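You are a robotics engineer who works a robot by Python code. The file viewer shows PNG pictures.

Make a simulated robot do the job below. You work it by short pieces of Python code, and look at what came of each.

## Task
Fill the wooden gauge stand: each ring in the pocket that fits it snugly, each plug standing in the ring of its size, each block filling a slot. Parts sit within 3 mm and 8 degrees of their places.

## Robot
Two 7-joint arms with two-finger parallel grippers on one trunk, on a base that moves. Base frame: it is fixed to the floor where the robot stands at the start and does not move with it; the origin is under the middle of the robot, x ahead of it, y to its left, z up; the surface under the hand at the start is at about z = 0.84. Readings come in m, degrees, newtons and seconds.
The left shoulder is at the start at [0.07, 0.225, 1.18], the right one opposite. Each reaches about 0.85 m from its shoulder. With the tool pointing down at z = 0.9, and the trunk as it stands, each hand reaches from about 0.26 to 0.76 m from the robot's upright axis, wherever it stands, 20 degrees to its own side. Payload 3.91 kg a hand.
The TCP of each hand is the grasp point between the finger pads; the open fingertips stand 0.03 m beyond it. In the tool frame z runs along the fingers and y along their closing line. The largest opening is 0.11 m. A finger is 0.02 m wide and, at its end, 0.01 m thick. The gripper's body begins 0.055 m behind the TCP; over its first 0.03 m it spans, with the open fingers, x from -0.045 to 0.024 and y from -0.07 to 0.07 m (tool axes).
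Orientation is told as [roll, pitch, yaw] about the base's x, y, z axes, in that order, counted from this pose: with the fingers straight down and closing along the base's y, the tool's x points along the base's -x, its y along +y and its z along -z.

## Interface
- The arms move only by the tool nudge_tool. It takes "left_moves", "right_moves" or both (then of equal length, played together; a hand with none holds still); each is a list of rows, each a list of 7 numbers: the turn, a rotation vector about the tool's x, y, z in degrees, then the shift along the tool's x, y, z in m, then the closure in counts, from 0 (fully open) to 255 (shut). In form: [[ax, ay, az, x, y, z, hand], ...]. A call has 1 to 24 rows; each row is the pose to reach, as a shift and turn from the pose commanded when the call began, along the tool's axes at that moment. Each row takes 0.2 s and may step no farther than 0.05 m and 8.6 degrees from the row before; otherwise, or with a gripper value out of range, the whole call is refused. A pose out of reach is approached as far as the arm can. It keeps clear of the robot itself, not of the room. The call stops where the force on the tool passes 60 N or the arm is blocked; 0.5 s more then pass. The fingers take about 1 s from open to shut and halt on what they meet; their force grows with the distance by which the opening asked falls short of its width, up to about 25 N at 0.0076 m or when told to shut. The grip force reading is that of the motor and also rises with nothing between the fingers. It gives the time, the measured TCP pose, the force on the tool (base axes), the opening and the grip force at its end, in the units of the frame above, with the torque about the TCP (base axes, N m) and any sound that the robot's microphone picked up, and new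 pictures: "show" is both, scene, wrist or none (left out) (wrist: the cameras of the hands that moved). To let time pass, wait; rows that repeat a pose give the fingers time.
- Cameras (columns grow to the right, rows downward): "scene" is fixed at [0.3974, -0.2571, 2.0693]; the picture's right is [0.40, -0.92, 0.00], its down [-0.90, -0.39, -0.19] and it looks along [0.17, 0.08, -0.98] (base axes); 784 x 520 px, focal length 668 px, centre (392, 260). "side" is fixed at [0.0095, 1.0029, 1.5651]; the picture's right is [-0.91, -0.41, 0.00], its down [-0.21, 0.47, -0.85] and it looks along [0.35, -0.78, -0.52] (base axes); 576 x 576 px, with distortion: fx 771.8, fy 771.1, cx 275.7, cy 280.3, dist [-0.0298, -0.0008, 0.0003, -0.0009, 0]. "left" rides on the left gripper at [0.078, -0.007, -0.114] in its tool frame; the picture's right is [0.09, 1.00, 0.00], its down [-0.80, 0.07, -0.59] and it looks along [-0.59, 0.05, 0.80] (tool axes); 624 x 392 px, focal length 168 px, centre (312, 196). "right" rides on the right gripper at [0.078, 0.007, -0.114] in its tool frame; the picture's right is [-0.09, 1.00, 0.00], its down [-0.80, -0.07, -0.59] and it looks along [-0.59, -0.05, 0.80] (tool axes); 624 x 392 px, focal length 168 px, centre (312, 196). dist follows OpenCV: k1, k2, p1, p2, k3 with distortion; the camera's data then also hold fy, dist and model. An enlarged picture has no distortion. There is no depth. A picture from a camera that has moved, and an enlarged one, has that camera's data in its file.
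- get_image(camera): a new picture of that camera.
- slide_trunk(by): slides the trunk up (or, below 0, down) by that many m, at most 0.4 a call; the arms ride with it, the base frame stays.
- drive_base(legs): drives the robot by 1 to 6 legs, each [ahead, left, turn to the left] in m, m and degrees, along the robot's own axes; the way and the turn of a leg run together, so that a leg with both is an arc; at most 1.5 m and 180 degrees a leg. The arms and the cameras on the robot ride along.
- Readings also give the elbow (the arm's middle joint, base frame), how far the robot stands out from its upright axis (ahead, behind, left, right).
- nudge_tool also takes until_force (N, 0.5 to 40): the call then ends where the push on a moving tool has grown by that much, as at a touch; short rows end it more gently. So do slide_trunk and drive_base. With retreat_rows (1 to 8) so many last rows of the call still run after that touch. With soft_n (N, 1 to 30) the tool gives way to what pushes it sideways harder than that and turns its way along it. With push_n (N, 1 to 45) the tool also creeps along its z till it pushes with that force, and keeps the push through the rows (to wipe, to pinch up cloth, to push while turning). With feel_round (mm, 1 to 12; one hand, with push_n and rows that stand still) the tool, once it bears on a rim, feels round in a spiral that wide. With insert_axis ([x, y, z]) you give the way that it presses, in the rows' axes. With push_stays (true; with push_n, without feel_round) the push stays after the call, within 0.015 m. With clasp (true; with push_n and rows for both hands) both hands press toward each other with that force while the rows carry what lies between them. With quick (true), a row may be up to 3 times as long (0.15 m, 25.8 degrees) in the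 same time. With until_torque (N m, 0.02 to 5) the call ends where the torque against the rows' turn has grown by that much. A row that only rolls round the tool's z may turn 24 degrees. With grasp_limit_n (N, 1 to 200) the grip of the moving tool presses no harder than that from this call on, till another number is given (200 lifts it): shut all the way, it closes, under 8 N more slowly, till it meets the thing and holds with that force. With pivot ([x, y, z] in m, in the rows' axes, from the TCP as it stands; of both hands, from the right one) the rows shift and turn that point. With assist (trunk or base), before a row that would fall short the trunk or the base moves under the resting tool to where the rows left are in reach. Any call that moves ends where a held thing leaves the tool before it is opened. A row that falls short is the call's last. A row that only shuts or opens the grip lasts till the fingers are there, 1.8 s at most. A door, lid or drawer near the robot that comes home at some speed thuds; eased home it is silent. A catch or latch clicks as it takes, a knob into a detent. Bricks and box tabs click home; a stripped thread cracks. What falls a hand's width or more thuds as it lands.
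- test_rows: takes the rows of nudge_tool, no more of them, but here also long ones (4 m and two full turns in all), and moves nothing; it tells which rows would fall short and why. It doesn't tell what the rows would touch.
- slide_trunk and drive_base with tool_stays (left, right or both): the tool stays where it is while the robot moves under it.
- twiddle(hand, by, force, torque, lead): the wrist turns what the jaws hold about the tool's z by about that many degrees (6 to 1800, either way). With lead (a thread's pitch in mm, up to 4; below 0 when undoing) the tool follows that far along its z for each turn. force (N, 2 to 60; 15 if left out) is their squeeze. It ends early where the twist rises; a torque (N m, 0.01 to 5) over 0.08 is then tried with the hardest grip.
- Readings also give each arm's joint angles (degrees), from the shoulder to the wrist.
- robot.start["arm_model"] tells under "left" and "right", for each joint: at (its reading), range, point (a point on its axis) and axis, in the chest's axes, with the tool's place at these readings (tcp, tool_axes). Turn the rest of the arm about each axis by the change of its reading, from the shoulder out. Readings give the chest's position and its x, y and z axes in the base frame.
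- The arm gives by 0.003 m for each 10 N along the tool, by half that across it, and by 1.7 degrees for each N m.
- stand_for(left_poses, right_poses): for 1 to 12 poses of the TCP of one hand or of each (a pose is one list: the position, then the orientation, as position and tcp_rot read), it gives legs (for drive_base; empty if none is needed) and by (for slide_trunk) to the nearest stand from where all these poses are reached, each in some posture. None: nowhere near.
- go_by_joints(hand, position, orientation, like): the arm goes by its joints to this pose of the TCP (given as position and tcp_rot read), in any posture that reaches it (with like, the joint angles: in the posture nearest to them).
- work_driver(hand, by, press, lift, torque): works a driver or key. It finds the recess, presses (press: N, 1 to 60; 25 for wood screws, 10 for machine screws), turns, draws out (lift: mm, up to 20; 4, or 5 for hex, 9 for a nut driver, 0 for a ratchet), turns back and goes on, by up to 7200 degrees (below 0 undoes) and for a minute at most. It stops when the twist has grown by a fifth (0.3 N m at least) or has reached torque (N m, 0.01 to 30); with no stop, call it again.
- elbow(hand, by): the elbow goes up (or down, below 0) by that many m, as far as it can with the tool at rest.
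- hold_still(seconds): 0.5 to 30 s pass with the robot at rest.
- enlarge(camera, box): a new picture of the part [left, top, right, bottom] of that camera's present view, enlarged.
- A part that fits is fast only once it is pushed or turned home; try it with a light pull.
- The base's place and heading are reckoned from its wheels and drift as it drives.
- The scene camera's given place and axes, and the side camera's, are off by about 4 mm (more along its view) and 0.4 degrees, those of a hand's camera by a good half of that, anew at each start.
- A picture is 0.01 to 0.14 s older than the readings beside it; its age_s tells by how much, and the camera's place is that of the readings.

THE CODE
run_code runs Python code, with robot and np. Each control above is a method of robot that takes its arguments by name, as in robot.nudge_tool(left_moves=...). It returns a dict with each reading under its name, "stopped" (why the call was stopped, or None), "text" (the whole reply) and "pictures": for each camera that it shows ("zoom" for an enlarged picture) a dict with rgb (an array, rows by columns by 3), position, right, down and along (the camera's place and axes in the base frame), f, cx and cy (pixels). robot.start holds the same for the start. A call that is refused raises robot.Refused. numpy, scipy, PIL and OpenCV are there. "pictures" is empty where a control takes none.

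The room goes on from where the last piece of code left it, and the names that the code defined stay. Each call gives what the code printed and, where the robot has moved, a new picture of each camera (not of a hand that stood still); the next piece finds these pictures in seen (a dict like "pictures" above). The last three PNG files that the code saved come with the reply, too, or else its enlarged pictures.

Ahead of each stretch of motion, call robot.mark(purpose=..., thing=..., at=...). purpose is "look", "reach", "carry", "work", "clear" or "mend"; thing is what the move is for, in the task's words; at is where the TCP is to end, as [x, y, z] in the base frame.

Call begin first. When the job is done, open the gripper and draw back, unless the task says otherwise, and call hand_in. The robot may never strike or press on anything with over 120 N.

Request:
begin()

```text
The code runs in /workdir/runs/start0.
clock: 0.0
left_position: [0.4808, 0.1761, 1.1831]
left_tcp_rot: [0.0, 0.1, -0.1]
left_ft_force: [-0.2, 0.3, -0.7]
left_wrist_torque: [0.0, 0.01, 0.01]
left_finger_gap: 0.11
left_grasp_force: 0.1
left_joint angles: [151.2, 22.8, -131.1, 90.1, -83.7, 53.8, 139.3]
left_elbow: [0.2149, 0.3283, 1.4198]
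right_position: [0.3812, -0.2278, 1.1289]
right_tcp_rot: [0.0, 0.0, 0.0]
right_ft_force: [0.0, 0.5, -0.2]
right_wrist_torque: [0.01, -0.03, 0.0]
right_finger_gap: 0.1099
right_grasp_force: 0.1
right_joint angles: [-11.3, 140.4, 38.2, 122.1, -71.3, 49.6, 153.8]
right_elbow: [0.1293, -0.4085, 1.414]
trunk travel left (down, up): [-0.675, 0.265]
robot x, y, heading: [0.0016, -0.0002, -0.2]
stands out: [0.533, 0.265, 0.406, 0.485]
chest position: [0.004, -0.0009, 1.1794]
chest axes: [[1.0, 0.0, -0.0034], [0.0, 1.0, 0.0004], [0.0034, -0.0004, 1.0]]
at 0 s; pictures: scene, right, left, side
```

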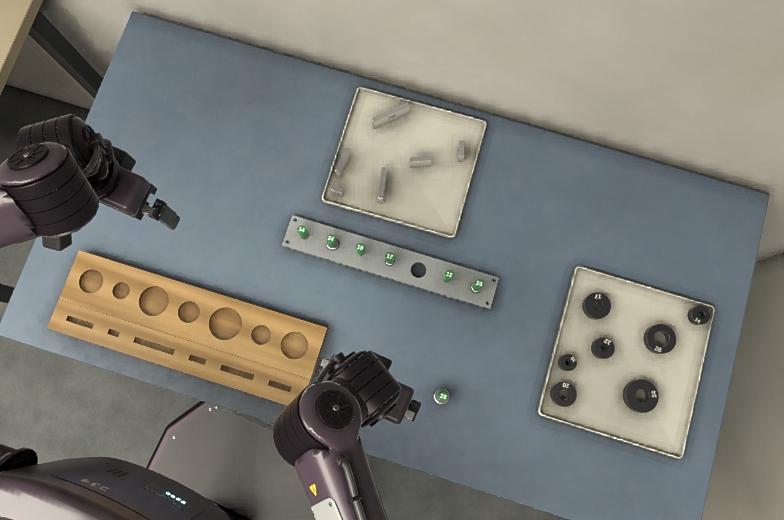

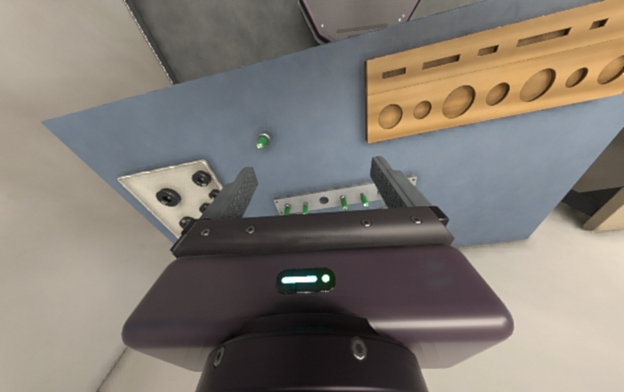

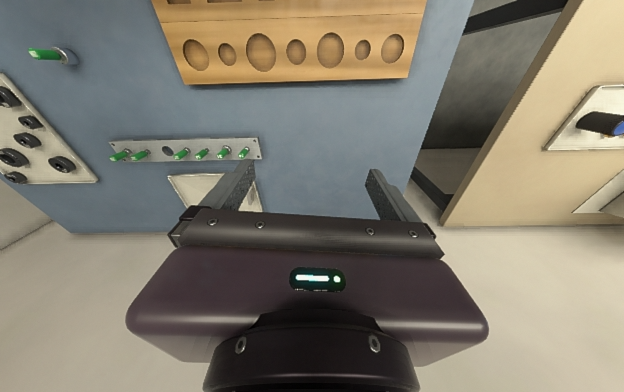

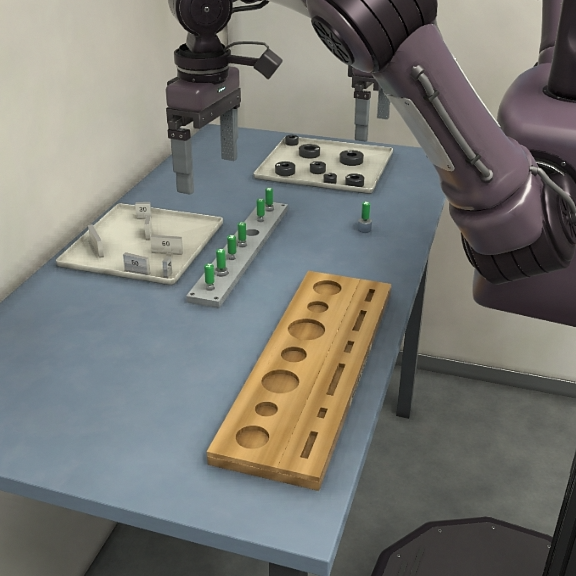

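```python
import numpy as np, json
from PIL import Image
print(robot.start.keys())
for k,v in robot.start.items():
    if k not in('pictures','text'): print(k, v)
for k,v in robot.start['pictures'].items():
    print(k,{a:b for a,b in v.items() if a!='rgb'})
Z={}
def zoom(cam,box,name):
    r=robot.enlarge(camera=cam,box=box)
    p=r['pictures']['zoom']; Z[name]=p
    Image.fromarray(p['rgb']).save(name+'.png')
    print(name,p['rgb'].shape,{a:b for a,b in p.items() if a!='rgb'})
    return p
zoom('scene',[530,255,730,470],'rings')
zoom('scene',[310,75,500,245],'blocks')
zoom('scene',[270,200,510,320],'plugs')
```

```text
dict_keys(['stopped', 'text', 'clock', 'left_position', 'left_tcp_rot', 'left_ft_force', 'left_wrist_torque', 'left_finger_gap', 'left_grasp_force', 'left_joint angles', 'left_elbow', 'right_position', 'right_tcp_rot', 'right_ft_force', 'right_wrist_torque', 'right_finger_gap', 'right_grasp_force', 'right_joint angles', 'right_elbow', 'trunk travel left (down, up)', 'robot x, y, heading', 'stands out', 'chest position', 'chest axes', 'pictures', 'arm_model'])
stopped None
clock 0.0
left_position [0.4808, 0.1761, 1.1831]
left_tcp_rot [0.0, 0.1, -0.1]
left_ft_force [-0.2, 0.3, -0.7]
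left_wrist_torque [0.0, 0.01, 0.01]
left_finger_gap 0.11
left_grasp_force 0.1
left_joint angles [151.2, 22.8, -131.1, 90.1, -83.7, 53.8, 139.3]
left_elbow [0.2149, 0.3283, 1.4198]
right_position [0.3812, -0.2278, 1.1289]
right_tcp_rot [0.0, 0.0, 0.0]
right_ft_force [0.0, 0.5, -0.2]
right_wrist_torque [0.01, -0.03, 0.0]
right_finger_gap 0.1099
right_grasp_force 0.1
right_joint angles [-11.3, 140.4, 38.2, 122.1, -71.3, 49.6, 153.8]
right_elbow [0.1293, -0.4085, 1.414]
trunk travel left (down, up) [-0.675, 0.265]
robot x, y, heading [0.0016, -0.0002, -0.2]
stands out [0.533, 0.265, 0.406, 0.485]
chest position [0.004, -0.0009, 1.1794]
chest axes [[1.0, 0.0, -0.0034], [0.0, 1.0, 0.0004], [0.0034, -0.0004, 1.0]]
arm_model {'left': {'at': [151.22, 22.75, -131.1, 90.12, -83.75, 53.81, 139.27], 'range': [[-66.0, 170.0], [-23.0, 147.0], [-147.0, 147.0], [2.0, 144.0], [-84.0, 84.0], [-115.0, 115.0], [-172.0, 172.0]], 'point': [[0.066, 0.1555, 0.0004], [0.066, 0.2255, 0.0003], [0.1057, 0.2603, 0.0732], [0.2127, 0.3277, 0.242], [0.4256, 0.1371, 0.2411], [0.4717, 0.1766, 0.1971], [0.472, 0.1766, 0.1421]], 'axis': [[0.0, -1.0, 0.0004], [-0.8781, 0.0002, 0.4785], [-0.4413, -0.3871, -0.8096], [0.54, 0.606, -0.5841], [-0.4428, -0.3856, -0.8095], [-0.6528, 0.7576, -0.0038], [-0.0056, 0.0002, 1.0]], 'slides': [False, False, False, False, False, False, False], 'tcp': [0.4728, 0.1766, 0.0071], 'tool_axes': [[-1.0, -0.0004, -0.0056], [-0.0004, 1.0, -0.0002], [0.0056, -0.0002, -1.0]]}, 'right': {'at': [-11.3, 140.43, 38.16, 122.1, -71.34, 49.56, 153.78], 'range': [[-66.0, 170.0], [-23.0, 147.0], [-147.0, 147.0], [2.0, 144.0], [-84.0, 84.0], [-115.0, 115.0], [-172.0, 172.0]], 'point': [[0.066, -0.1545, 0.0005], [0.066, -0.2245, 0.0005], [0.0794, -0.2818, 0.0686], [0.1275, -0.406, 0.2322], [0.3211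, -0.2003, 0.1895], [0.3727, -0.2256, 0.1413], [0.3731, -0.2257, 0.0863]], 'axis': [[0.0, -1.0, 0.0004], [-0.9813, 0.0001, 0.1927], [0.1485, -0.6368, 0.7566], [-0.5097, 0.6063, 0.6104], [0.5761, -0.2863, 0.7656], [0.4423, 0.8969, 0.0026], [0.0073, -0.0007, -1.0]], 'slides': [False, False, False, False, False, False, False], 'tcp': [0.3741, -0.2258, -0.0487], 'tool_axes': [[-1.0, 0.0006, -0.0073], [0.0006, 1.0, -0.0007], [0.0073, -0.0007, -1.0]]}}
scene {'position': array([ 0.3974, -0.2571,  2.0693]), 'right': array([ 0.4012, -0.916 ,  0.    ]), 'down': array([-0.8995, -0.394 , -0.1887]), 'along': array([ 0.1729,  0.0757, -0.982 ]), 'f': 668.0, 'cx': 392.0, 'cy': 260.0, 'age_s': 0.086}
right {'position': array([ 0.3042, -0.2206,  1.2414]), 'right': array([8.850e-02, 9.961e-01, 4.000e-04]), 'down': array([ 0.8007, -0.0713,  0.5947]), 'along': array([ 0.5924, -0.0523, -0.8039]), 'f': 168.1, 'cx': 312.0, 'cy': 196.0, 'age_s': 0.053}
left {'position': array([0.404 , 0.169 , 1.2963]), 'right': array([-8.870e-02,  9.961e-01, -6.000e-04]), 'down': array([0.8004, 0.0716, 0.5951]), 'along': array([ 0.5929,  0.0523, -0.8036]), 'f': 168.1, 'cx': 312.0, 'cy': 196.0, 'age_s': 0.023}
side {'position': array([0.0095, 1.0029, 1.5651]), 'right': array([-0.9122, -0.4097,  0.    ]), 'down': array([-0.2131,  0.4745, -0.8541]), 'along': array([ 0.3499, -0.7791, -0.5201]), 'f': 771.8, 'cx': 275.7, 'cy': 280.3, 'fy': 771.1, 'dist': array([-0.0298, -0.0008,  0.0003, -0.0009,  0.    ]), 'model': 'radial', 'age_s': 0.113}
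rings (520, 784, 3) {'position': array([ 0.3974, -0.2571,  2.0693]), 'right': array([ 0.4012, -0.916 ,  0.    ]), 'down': array([-0.8995, -0.394 , -0.1887]), 'along': array([ 0.1729,  0.0757, -0.982 ]), 'f': 1615.6, 'cx': -164.1, 'cy': 12.1, 'age_s': 0.086}
blocks (520, 784, 3) {'position': array([ 0.3974, -0.2571,  2.0693]), 'right': array([ 0.4012, -0.916 ,  0.    ]), 'down': array([-0.8995, -0.394 , -0.1887]), 'along': array([ 0.1729,  0.0757, -0.982 ]), 'f': 2043.2, 'cx': 352.2, 'cy': 565.9, 'age_s': 0.086}
plugs (520, 784, 3) {'position': array([ 0.3974, -0.2571,  2.0693]), 'right': array([ 0.4012, -0.916 ,  0.    ]), 'down': array([-0.8995, -0.394 , -0.1887]), 'along': array([ 0.1729,  0.0757, -0.982 ]), 'f': 2182.1, 'cx': 398.5, 'cy': 260.0, 'age_s': 0.086}
at 0 s; pictures: rings.png, blocks.png, plugs.png
```

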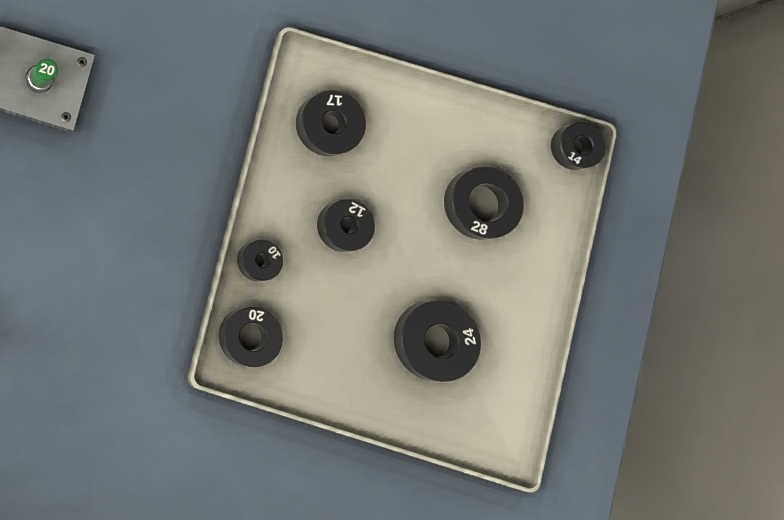

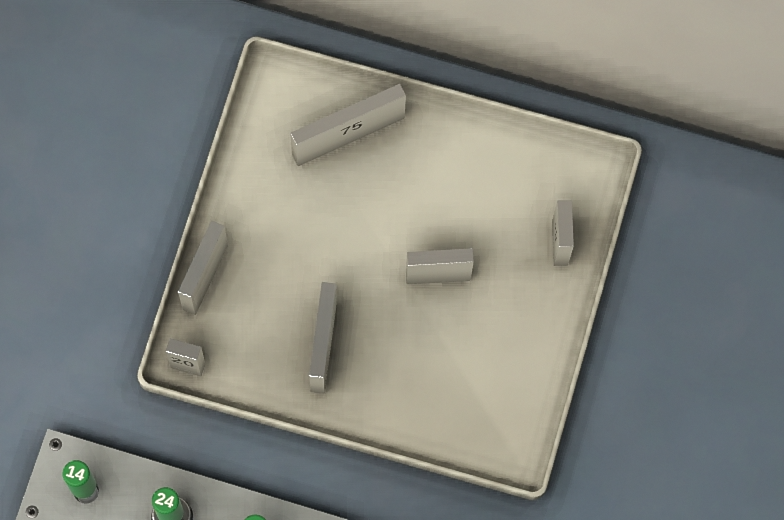

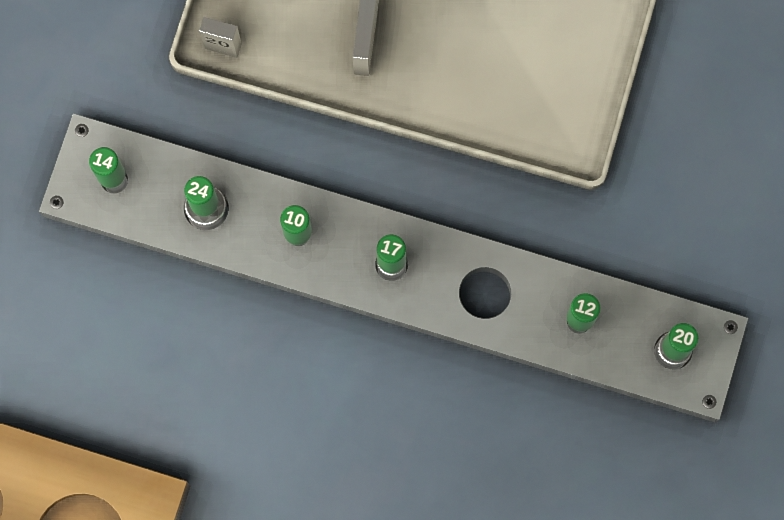

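```python
zoom('scene',[40,240,340,420],'stand')
zoom('scene',[40,245,190,345],'standL')
zoom('scene',[180,295,330,405],'standR')
```

```text
stand (520, 784, 3) {'position': array([ 0.3974, -0.2571,  2.0693]), 'right': array([ 0.4012, -0.916 ,  0.    ]), 'down': array([-0.8995, -0.394 , -0.1887]), 'along': array([ 0.1729,  0.0757, -0.982 ]), 'f': 1745.7, 'cx': 919.9, 'cy': 77.1, 'age_s': 0.086}
standL (520, 784, 3) {'position': array([ 0.3974, -0.2571,  2.0693]), 'right': array([ 0.4012, -0.916 ,  0.    ]), 'down': array([-0.8995, -0.394 , -0.1887]), 'along': array([ 0.1729,  0.0757, -0.982 ]), 'f': 3473.5, 'cx': 1832.4, 'cy': 78.0, 'age_s': 0.086}
standR (520, 784, 3) {'position': array([ 0.3974, -0.2571,  2.0693]), 'right': array([ 0.4012, -0.916 ,  0.    ]), 'down': array([-0.8995, -0.394 , -0.1887]), 'along': array([ 0.1729,  0.0757, -0.982 ]), 'f': 3157.7, 'cx': 1039.6, 'cy': -165.5, 'age_s': 0.086}
at 0 s; pictures: stand.png, standL.png, standR.png
```

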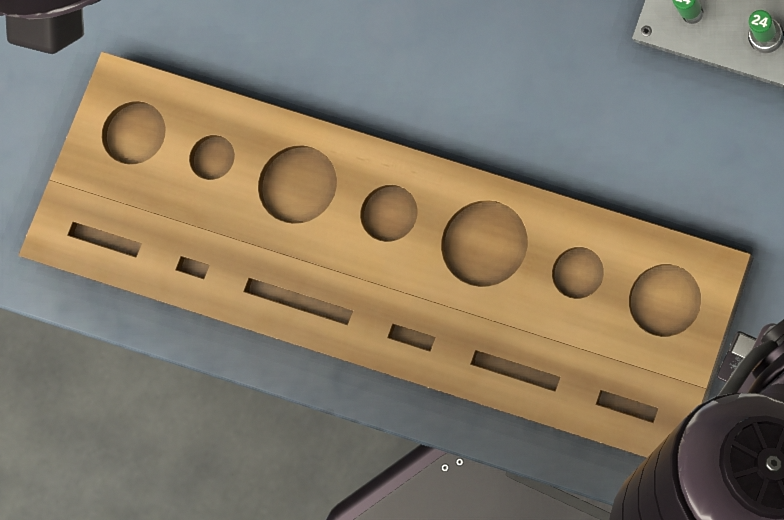

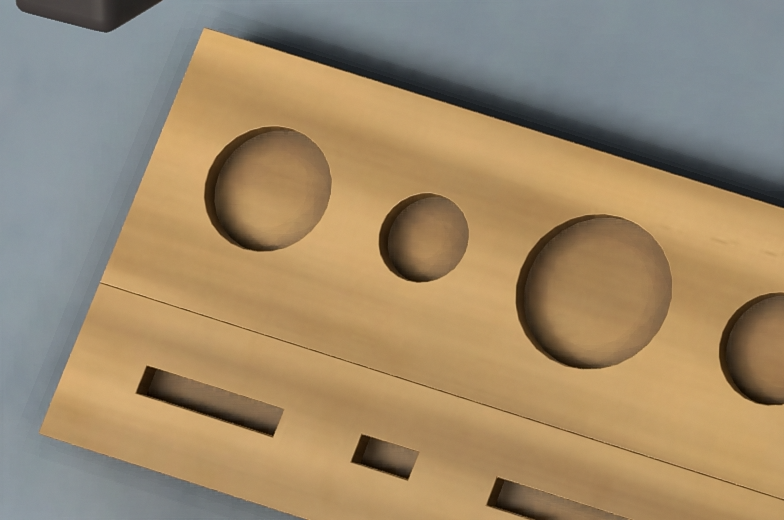

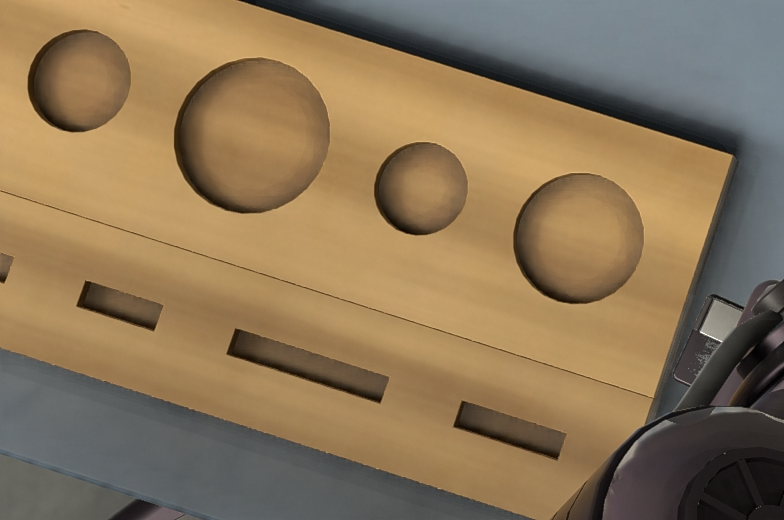

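```python
zoom('side',[50,180,230,320],'s_blocks')
zoom('side',[240,110,400,250],'s_rings')
zoom('side',[190,260,410,500],'s_stand')
```

```text
s_blocks (576, 576, 3) {'position': array([0.0095, 1.0029, 1.5651]), 'right': array([-0.9122, -0.4097,  0.    ]), 'down': array([-0.2131,  0.4745, -0.8541]), 'along': array([ 0.3499, -0.7791, -0.5201]), 'f': 2462.0, 'cx': 721.6, 'cy': 385.0, 'age_s': 0.113}
s_rings (576, 576, 3) {'position': array([0.0095, 1.0029, 1.5651]), 'right': array([-0.9122, -0.4097,  0.    ]), 'down': array([-0.2131,  0.4745, -0.8541]), 'along': array([ 0.3499, -0.7791, -0.5201]), 'f': 2771.4, 'cx': 128.1, 'cy': 649.3, 'age_s': 0.113}
s_stand (576, 576, 3) {'position': array([0.0095, 1.0029, 1.5651]), 'right': array([-0.9122, -0.4097,  0.    ]), 'down': array([-0.2131,  0.4745, -0.8541]), 'along': array([ 0.3499, -0.7791, -0.5201]), 'f': 1845.0, 'cx': 229.3, 'cy': 48.5, 'age_s': 0.113}
at 0 s; pictures: s_blocks.png, s_rings.png, s_stand.png
```

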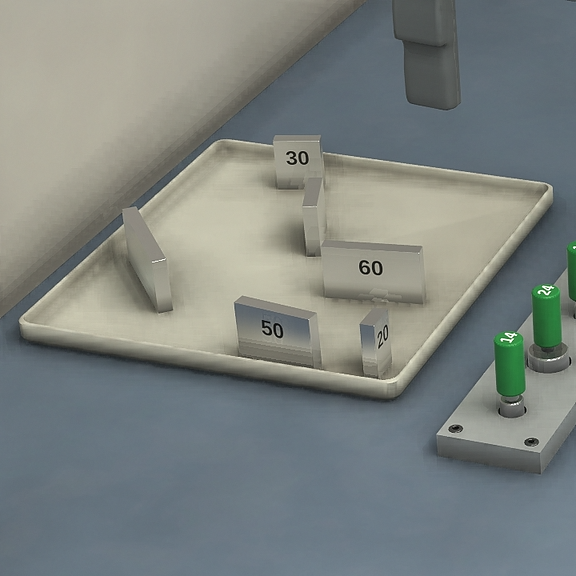

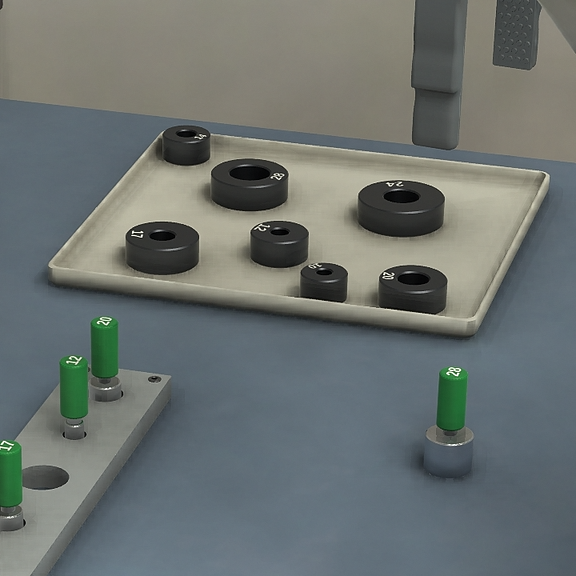

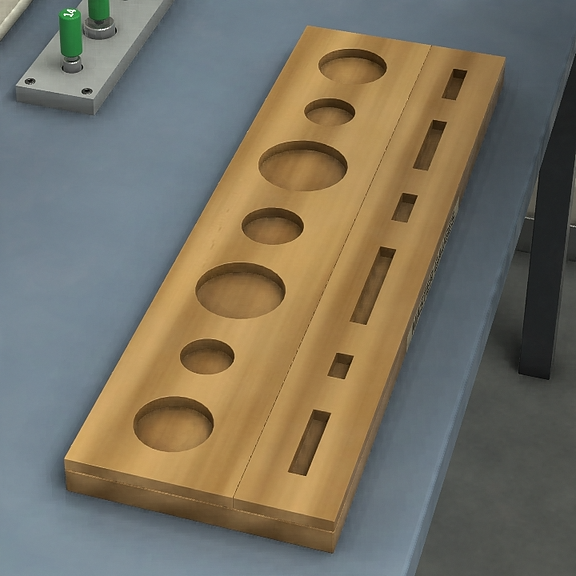

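```python
import cv2
from scipy.optimize import least_squares
from scipy.spatial.transform import Rotation as Rot
def camR(p):
    R=np.array([p['right'],p['down'],p['along']],float)
    U,_,Vt=np.linalg.svd(R); return U@Vt
def ray(p,uv):
    d=np.array([(uv[0]-p['cx'])/p['f'],(uv[1]-p['cy'])/p.get('fy',p['f']),1.0])
    d=camR(p).T@d
    return np.array(p['position'],float),d/np.linalg.norm(d)
def onz(p,uv,z):
    o,d=ray(p,uv); return o+d*(z-o[2])/d[2]
def proj(p,X):
    X=np.atleast_2d(X); c=(X-np.array(p['position']))@camR(p).T
    return np.stack([p['cx']+p['f']*c[:,0]/c[:,2],p['cy']+p.get('fy',p['f'])*c[:,1]/c[:,2]],1)
def tri(*obs):
    A=np.zeros((3,3));b=np.zeros(3);rs=[]
    for p,uv in obs:
        o,d=ray(p,uv);M=np.eye(3)-np.outer(d,d);A+=M;b+=M@o;rs.append((M,o))
    X=np.linalg.solve(A,b)
    return X,[float(np.linalg.norm(M@(X-o))) for M,o in rs]
np.set_printoptions(precision=4,suppress=True,linewidth=160)
print('stand c1',tri((Z['stand'],(101,52)),(Z['s_stand'],(65,459))))
print('stand c2',tri((Z['stand'],(19,255)),(Z['s_stand'],(334,521))))
print('stand c3',tri((Z['stand'],(750,254)),(Z['s_stand'],(307,26))))
for a,b in [((134,132),(174,424)),((212,157),(208,356)),((298,184),(240,290)),((389,213),(273,226)),((485,243),(303,165)),((578,272),(329,111)),((665,300),(352,66))]:
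    print('pocket',tri((Z['stand'],a),(Z['s_stand'],b)))
for n,a,b in [(17,(334,121),(163,235)),(12,(349,224),(279,231)),(10,(262,259),(324,272)),(20,(253,337),(413,277)),(24,(441,340),(402,195)),(28,(488,202),(250,172)),(14,(582,145),(187,133))]:
    print('ring',n,tri((Z['rings'],a),(Z['s_rings'],b)))
print('plug14',tri((Z['plugs'],(103,161)),(Z['s_blocks'],(509,338))))
print('plug24',tri((Z['plugs'],(198,190)),(Z['s_blocks'],(546,290))))
print('plug20',tri((Z['plugs'],(684,337)),(Z['s_rings'],(104,322))))
print('plug12',tri((Z['plugs'],(586,308)),(Z['s_rings'],(74,360))))
print('rack c',tri((Z['plugs'],(73,114)),(Z['s_blocks'],(437,433))))
print('rack c',tri((Z['plugs'],(39,211)),(Z['s_blocks'],(540,453))))
print('rack c',tri((Z['plugs'],(720,416)),(Z['s_rings'],(172,376))))
print('b60',tri((Z['blocks'],(329,283)),(Z['s_blocks'],(323,243))),tri((Z['blocks'],(316,376)),(Z['s_blocks'],(423,249))))
print('tray',tri((Z['blocks'],(252,38)),(Z['s_blocks'],(21,320))),tri((Z['blocks'],(140,381)),(Z['s_blocks'],(395,385))))
zoom('scene',[400,370,490,430],'p28')
zoom('side',[330,185,410,245],'s_p28')
zoom('side',[180,230,270,320],'s_rackL')
```

```text
stand c1 (array([0.3922, 0.3721, 0.8614]), [0.002441427975708998, 0.0024414279757087433])
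stand c2 (array([0.2435, 0.3552, 0.8616]), [0.002198774471602915, 0.002198774471602897])
stand c3 (array([ 0.4467, -0.1069,  0.8596]), [0.0024240804816686827, 0.0024240804816687113])
pocket (array([0.3509, 0.3235, 0.8611]), [0.0026718949171383355, 0.0026718949171384335])
pocket (array([0.3572, 0.265 , 0.8616]), [0.0026218279045421376, 0.0026218279045420395])
pocket (array([0.3647, 0.2017, 0.8609]), [0.002260859352434988, 0.0022608593524349537])
pocket (array([0.3719, 0.1344, 0.8608]), [0.0024525631132090915, 0.002452563113209076])
pocket (array([0.38  , 0.0641, 0.8607]), [0.002385317319247585, 0.0023853173192474185])
pocket (array([ 0.3879, -0.0035,  0.861 ]), [0.0022095828538050517, 0.002209582853804976])
pocket (array([ 0.3948, -0.0665,  0.8603]), [0.0020682328027533618, 0.002068232802753351])
ring 17 (array([ 0.6821, -0.5426,  0.8558]), [0.0032050662475117194, 0.0032050662475118694])
ring 12 (array([ 0.6147, -0.5795,  0.8559]), [0.0025355027495193258, 0.0025355027495192915])
ring 10 (array([ 0.5644, -0.5293,  0.8558]), [0.0026475451076880168, 0.002647545107688082])
ring 20 (array([ 0.5091, -0.543 ,  0.8567]), [0.0020221945330950947, 0.002022194533095376])
ring 24 (array([ 0.562 , -0.671 ,  0.8558]), [0.0026913661523263817, 0.002691366152326534])
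ring 28 (array([ 0.6717, -0.6694,  0.8552]), [0.002741131590271473, 0.0027411315902716262])
ring 14 (array([ 0.7405, -0.72  ,  0.8552]), [0.002812328202929156, 0.0028123282029291776])
plug14 (array([0.5868, 0.0039, 0.8965]), [0.0027410168015517457, 0.0027410168015520567])
plug24 (array([ 0.593 , -0.0509,  0.8968]), [0.002649622126456857, 0.002649622126457131])
plug20 (array([ 0.6249, -0.327 ,  0.8946]), [0.002671222403285304, 0.00267122240328546])
plug12 (array([ 0.6181, -0.2719,  0.8956]), [0.002622325557670987, 0.002622325557671113])
rack c (array([0.6127, 0.0418, 0.851 ]), [0.00259662245750057, 0.002596622457500778])
rack c (array([0.5533, 0.0354, 0.85  ]), [0.0026416683230089293, 0.0026416683230090082])
rack c (array([ 0.5995, -0.3655,  0.8483]), [0.0037011111087573755, 0.0037011111087576717])
b60 (array([ 0.7606, -0.0826,  0.8747]), [0.002906849028875448, 0.0029068490288757117]) (array([ 0.7026, -0.0995,  0.8753]), [0.0036460237336869428, 0.0036460237336869254])
tray (array([0.8981, 0.0319, 0.8498]), [0.0032287028994545694, 0.003228702899454727]) (array([0.6633, 0.0028, 0.8474]), [0.003526702313493325, 0.0035267023134932865])
p28 (520, 784, 3) {'position': array([ 0.3974, -0.2571,  2.0693]), 'right': array([ 0.4012, -0.916 ,  0.    ]), 'down': array([-0.8995, -0.394 , -0.1887]), 'along': array([ 0.1729,  0.0757, -0.982 ]), 'f': 5789.2, 'cx': -67.3, 'cy': -953.3, 'age_s': 0.086}
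s_p28 (576, 576, 3) {'position': array([0.0095, 1.0029, 1.5651]), 'right': array([-0.9122, -0.4097,  0.    ]), 'down': array([-0.2131,  0.4745, -0.8541]), 'along': array([ 0.3499, -0.7791, -0.5201]), 'f': 5542.7, 'cx': -390.4, 'cy': 758.2, 'age_s': 0.113}
s_rackL (576, 576, 3) {'position': array([0.0095, 1.0029, 1.5651]), 'right': array([-0.9122, -0.4097,  0.    ]), 'down': array([-0.2131,  0.4745, -0.8541]), 'along': array([ 0.3499, -0.7791, -0.5201]), 'f': 4935.6, 'cx': 612.1, 'cy': 321.9, 'age_s': 0.113}
at 0 s; pictures: p28.png, s_p28.png, s_rackL.png
```

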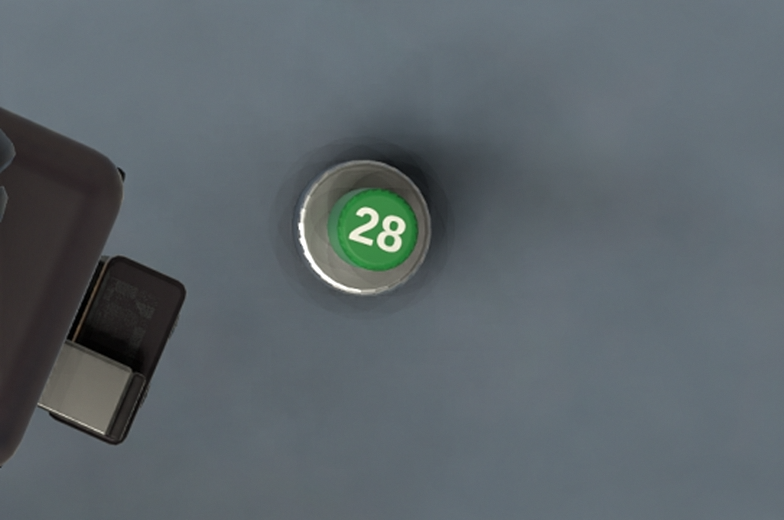

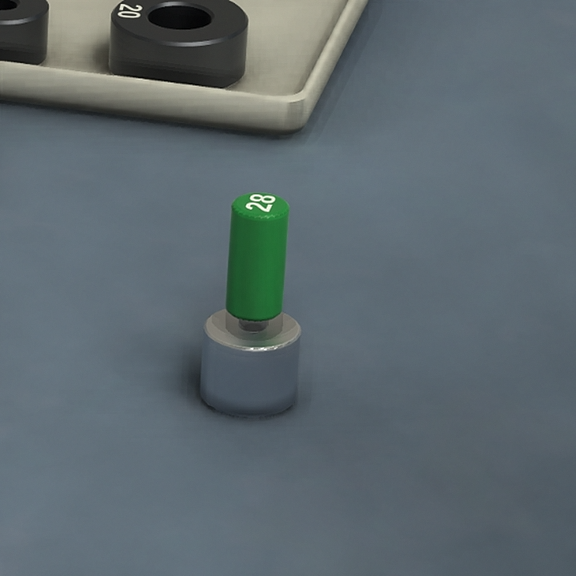

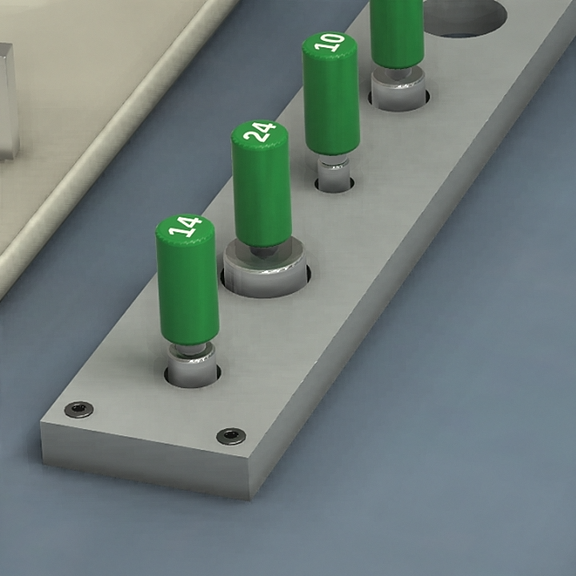

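```python
import time
zoom('left',[140,0,440,188],'l_stand')
zoom('right',[355,0,624,169],'r_stand')
zoom('right',[100,110,300,236],'r_rings')
```

```text
l_stand (392, 624, 3) {'position': array([0.404 , 0.169 , 1.2963]), 'right': array([-0.0887,  0.9961, -0.0006]), 'down': array([0.8004, 0.0716, 0.5951]), 'along': array([ 0.5929,  0.0523, -0.8036]), 'f': 349.6, 'cx': 357.8, 'cy': 407.7, 'age_s': 0.023}
r_stand (392, 624, 3) {'position': array([ 0.3042, -0.2206,  1.2414]), 'right': array([0.0885, 0.9961, 0.0004]), 'down': array([ 0.8007, -0.0713,  0.5947]), 'along': array([ 0.5924, -0.0523, -0.8039]), 'f': 389.8, 'cx': -99.7, 'cy': 454.6, 'age_s': 0.053}
r_rings (392, 624, 3) {'position': array([ 0.3042, -0.2206,  1.2414]), 'right': array([0.0885, 0.9961, 0.0004]), 'down': array([ 0.8007, -0.0713,  0.5947]), 'along': array([ 0.5924, -0.0523, -0.8039]), 'f': 522.9, 'cx': 660.4, 'cy': 267.6, 'age_s': 0.053}
at 0 s; pictures: l_stand.png, r_stand.png, r_rings.png
```

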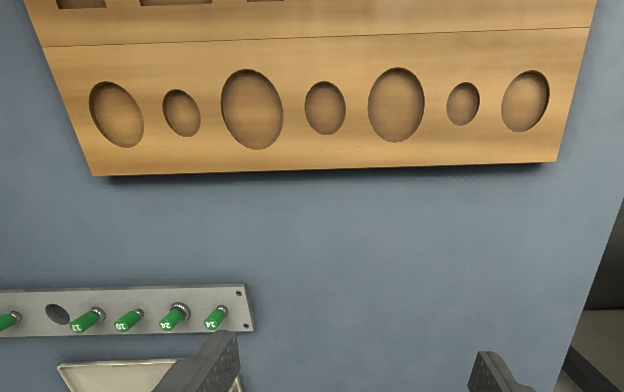

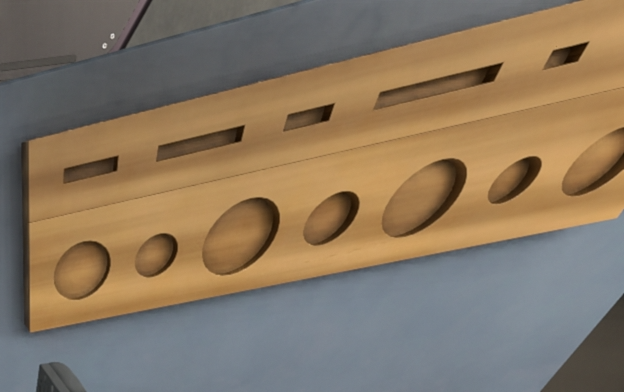

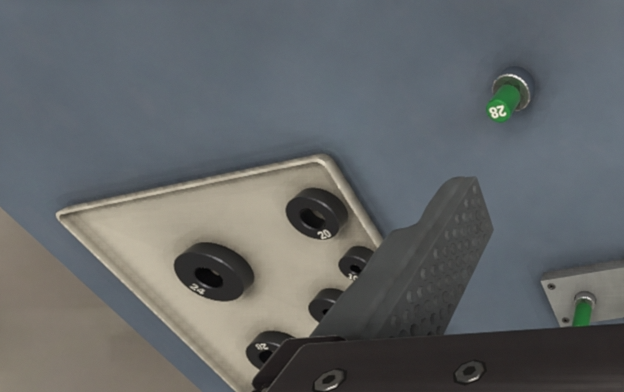

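```python
import pickle,os
CAMS={k:{a:b for a,b in v.items() if a!='rgb'} for k,v in robot.start['pictures'].items()}
SIZE={'scene':(784,520),'side':(576,576),'left':(624,392),'right':(624,392)}
def mosaic(cam,box,s=5.0):
    W,H=SIZE[cam]; c0=CAMS[cam]
    l,t,r,b=[float(x) for x in box]
    l=max(l,0);t=max(t,0);r=min(r,W);b=min(b,H)
    tw,th=W/s,H/s
    out=np.zeros((int((b-t)*s),int((r-l)*s),3),np.float32); wt=np.zeros(out.shape[:2],np.float32)
    F=c0['f']*s; CX=(c0['cx']-l)*s; CY=(c0['cy']-t)*s
    def cen(a,b_,w,lim):
        n=max(1,int(np.ceil((b_-a-w)/(w*0.93)-1e-6))+1)
        cs=[(a+b_)/2] if n==1 else np.linspace(a+w/2,b_-w/2,n)
        return [min(max(c,w/2),lim-w/2) for c in cs]
    for yc in cen(t,b,th,H):
        for xc in cen(l,r,tw,W):
            bx=[int(round(max(0,xc-tw/2))),int(round(max(0,yc-th/2))),int(round(min(W,xc+tw/2))),int(round(min(H,yc+th/2)))]
            p=robot.enlarge(camera=cam,box=bx)['pictures']['zoom']
            k=F/p['f']
            M=np.array([[k,0,CX-k*p['cx']+0.5*k-0.5],[0,k,CY-k*p['cy']+0.5*k-0.5]])
            h,w=p['rgb'].shape[:2]
            yy,xx=np.mgrid[:h,:w]; ww=np.minimum(np.minimum(xx,w-1-xx),np.minimum(yy,h-1-yy)).astype(np.float32).clip(0,20)+1e-3
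            im=cv2.warpAffine(p['rgb'].astype(np.float32),M,out.shape[1::-1],flags=cv2.INTER_CUBIC,borderMode=cv2.BORDER_REPLICATE)
            w2=cv2.warpAffine(ww,M,out.shape[1::-1],flags=cv2.INTER_LINEAR)
            out+=im*w2[...,None]; wt+=w2
    out=(out/np.maximum(wt,1e-6)[...,None]).clip(0,255).astype(np.uint8)
    return dict(rgb=out,position=np.array(p['position']),right=np.array(p['right']),down=np.array(p['down']),along=np.array(p['along']),f=F,cx=CX,cy=CY,cam=cam)
t0=time.time()
M0={}
M0['scene']=mosaic('scene',[30,70,735,470],5); print(time.time()-t0)
M0['side']=mosaic('side',[45,120,410,500],5); print(time.time()-t0)
M0['left']=mosaic('left',[0,0,440,215],5); print(time.time()-t0)
M0['right']=mosaic('right',[105,0,624,235],5); print(time.time()-t0)
pickle.dump(M0,open('M0.pkl','wb'))
def show(im,name,maxw=1400):
    im=np.ascontiguousarray(im)
    k=min(1,maxw/max(im.shape[:2]))
    if k<1: im=cv2.resize(im,None,fx=k,fy=k,interpolation=cv2.INTER_AREA)
    Image.fromarray(im).save(name+'.png')
show(M0['side']['rgb'],'a')
```

```text
38.60832643508911
54.49723529815674
61.99786639213562
76.63962078094482
at 0 s; pictures: a.png
```

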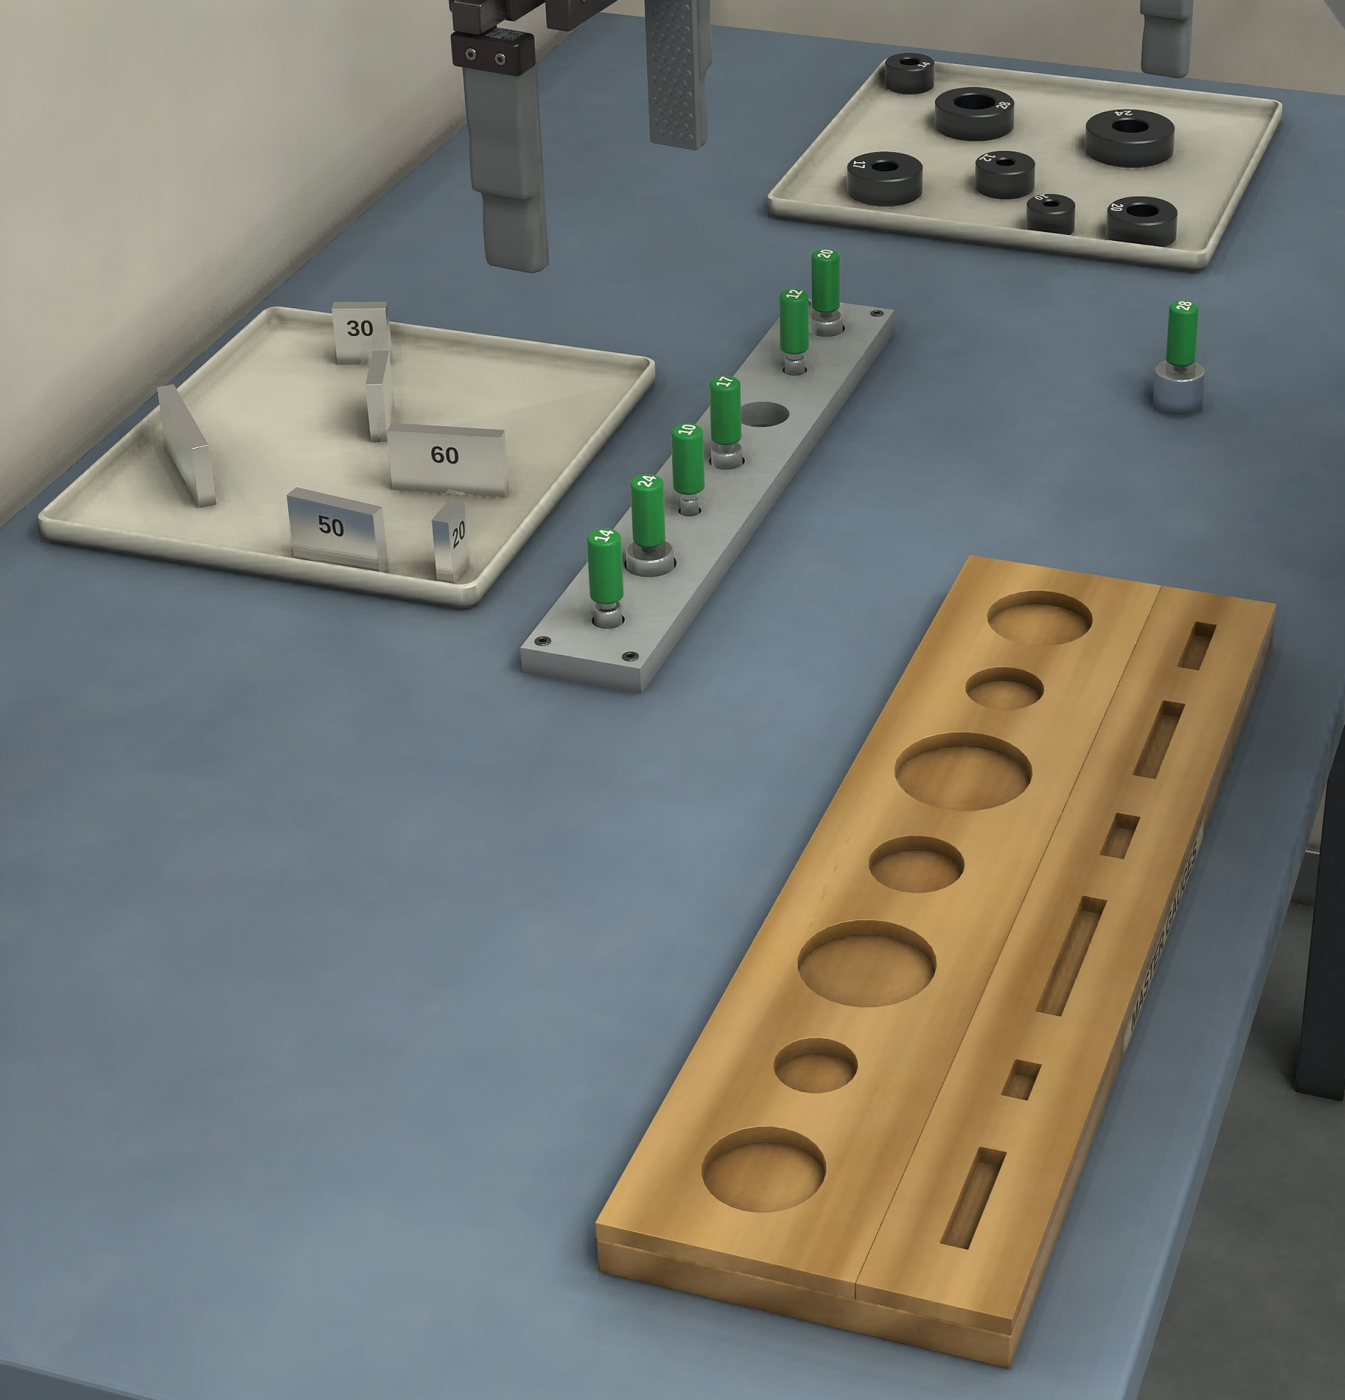

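```python
from scipy.ndimage import map_coordinates, gaussian_filter
def adj(p,d):
    # d: 3 shift (m), 3 rotvec (rad), base frame
    R=camR(p)@Rot.from_rotvec(d[3:6]).as_matrix().T
    q=dict(p); q['position']=np.array(p['position'])+d[:3]; q['right'],q['down'],q['along']=R; return q
zc={'stand':'scene','plugs':'scene','blocks':'scene','rings':'scene','p28':'scene','s_stand':'side','s_rings':'side','s_blocks':'side','s_p28':'side','s_rackL':'side','l_stand':'left','r_stand':'right','r_rings':'right'}
PT={'c1':[('stand',(101,52)),('s_stand',(65,459)),('l_stand',(556,161)),('r_stand',(618,218))],
'c2':[('stand',(19,255)),('s_stand',(334,521))],
'c3':[('stand',(750,254)),('s_stand',(307,26)),('l_stand',(92,176)),('r_stand',(30,332))],
'c4':[('s_stand',(505,56)),('r_stand',(28,141))],
'P1':[('stand',(134,132)),('s_stand',(174,424)),('l_stand',(525,101))],
'P2':[('stand',(212,157)),('s_stand',(208,356)),('l_stand',(463,104)),('r_stand',(515,180))],
'P4':[('stand',(389,213)),('s_stand',(273,226)),('l_stand',(325,108)),('r_stand',(331,218))],
'P6':[('stand',(578,272)),('s_stand',(329,111)),('l_stand',(181,113)),('r_stand',(156,255))],
'r20':[('rings',(253,337)),('s_rings',(413,277)),('r_rings',(313,218))],
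'r24':[('rings',(441,340)),('s_rings',(402,195)),('r_rings',(208,278))],
'r17':[('rings',(334,121)),('s_rings',(163,235))],
'r14':[('rings',(582,145)),('s_rings',(187,133))],
'g28':[('p28',(378,230)),('s_p28',(260,204)),('r_rings',(498,111))],
'g14':[('plugs',(103,161)),('s_rackL',(185,227)),('l_stand',(211,324))],
'g24':[('plugs',(198,190)),('s_rackL',(259,133)),('l_stand',(167,324))],
'g10':[('plugs',(294,219)),('s_rackL',(329,44)),('l_stand',(122,326))],
'sc1':[('plugs',(81,129.5)),('s_rackL',(79,409)),('l_stand',(246,325))],
'sc2':[('plugs',(56.5,202)),('s_rackL',(231,436)),('l_stand',(239,293))],
'sc3':[('plugs',(709.5,401.5)),('s_rings',(154,379)),('r_rings',(552,286))],
}
names=list(PT); cams=['scene','side','left','right']
SIG={'scene':(0.004,0.007),'side':(0.004,0.007),'left':(0.0022,0.004),'right':(0.0022,0.004)}
def res(x):
    r=[]
    for i,c in enumerate(cams): r+=list(x[6*i:6*i+3]/SIG[c][0])+list(x[6*i+3:6*i+6]/SIG[c][1])
    X=x[24:].reshape(-1,3)
    for j,n in enumerate(names):
        for z,uv in PT[n]:
            i=cams.index(zc[z]); r+=list((proj(adj(Z[z],x[6*i:6*i+6]),X[j])[0]-uv)/0.8)
    zs=X[:8,2]; r+=list((zs-zs.mean())/0.0002)
    return np.array(r)
x0=np.r_[np.zeros(24),np.concatenate([tri(*[(Z[z],uv) for z,uv in PT[n]])[0] for n in names])]
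s=least_squares(res,x0,x_scale=0.001)
D0={c:s.x[6*i:6*i+6] for i,c in enumerate(cams)}
for c in cams: print(c,D0[c][:3]*1000,np.degrees(D0[c][3:]))
XP=dict(zip(names,s.x[24:].reshape(-1,3)))
for n in names: print(n,XP[n])
print(np.round(s.fun[24:],1))
```

```text
scene [ 1.7051  0.2513 -4.5912] [0.0145 0.0794 0.0731]
side [ 0.0821  3.1765 -0.2737] [ 0.0228 -0.1162  0.0847]
left [-2.0898  0.047   2.3303] [ 0.0274 -0.0188 -0.0894]
right [ 1.5492 -1.0839 -0.8586] [-0.1468 -0.0398 -0.0627]
c1 [0.394  0.3729 0.8586]
c2 [0.2449 0.3557 0.8586]
c3 [ 0.4487 -0.1063  0.8586]
c4 [ 0.2994 -0.124   0.8586]
P1 [0.3522 0.3242 0.8586]
P2 [0.3588 0.2657 0.8587]
P4 [0.3735 0.1349 0.8586]
P6 [ 0.3895 -0.003   0.8587]
r20 [ 0.5111 -0.5405  0.8561]
r24 [ 0.564 -0.668  0.856]
r17 [ 0.6838 -0.5398  0.8556]
r14 [ 0.7421 -0.7163  0.8554]
g28 [ 0.4205 -0.3428  0.8942]
g14 [0.5887 0.0052 0.8951]
g24 [ 0.5949 -0.0494  0.8949]
g10 [ 0.6012 -0.1044  0.8948]
sc1 [0.6077 0.0348 0.8492]
sc2 [0.5639 0.0296 0.849 ]
sc3 [ 0.6077 -0.3545  0.8482]
[ 0.3 -0.6 -0.4 -0.2  0.1 -0.5 -0.2 -0.9 -0.1  0.1 -0.1 -0.1  0.5  0.1 -0.2 -1.1  0.9 -0.7  0.5 -0.   0.3  0.2 -0.   0.2 -0.4  0.8 -0.3 -0.4  0.2  0.5  0.1
  0.4 -0.7  0.4 -0.1 -0.6 -0.2  0.1  0.   0.5 -0.1 -0.2 -0.1 -0.   0.4  0.5  0.3  0.6  0.6  0.6  0.4  0.4  0.2  0.8 -0.4 -0.4  0.3  0.5 -0.8  0.7  0.2  0.9
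 -0.7 -0.6  0.6 -0.6 -0.1  1.2 -1.  -0.2 -0.   0.4 -0.4 -0.1  0.1 -0.6  0.7  0.  -0.1 -0.3 -0.1 -0.3  0.1  0.1 -0.4 -0.2 -0.3 -0.3  0.2  0.3 -1.   1.1 -0.1
 -0.1 -0.1  0.1 -0.7  0.   0.1  0.1  0.1 -0.   0.6  0.3  0.  -0.4  0.2  0.  -0.  -0.2 -0.2 -0.4  0.1 -0.  -0.5 -0.3  0.  -0.1 -0.2  0.1 -0.1  0.3 -0.2  0.2]
at 0 s; pictures: none, as the robot has not moved
```

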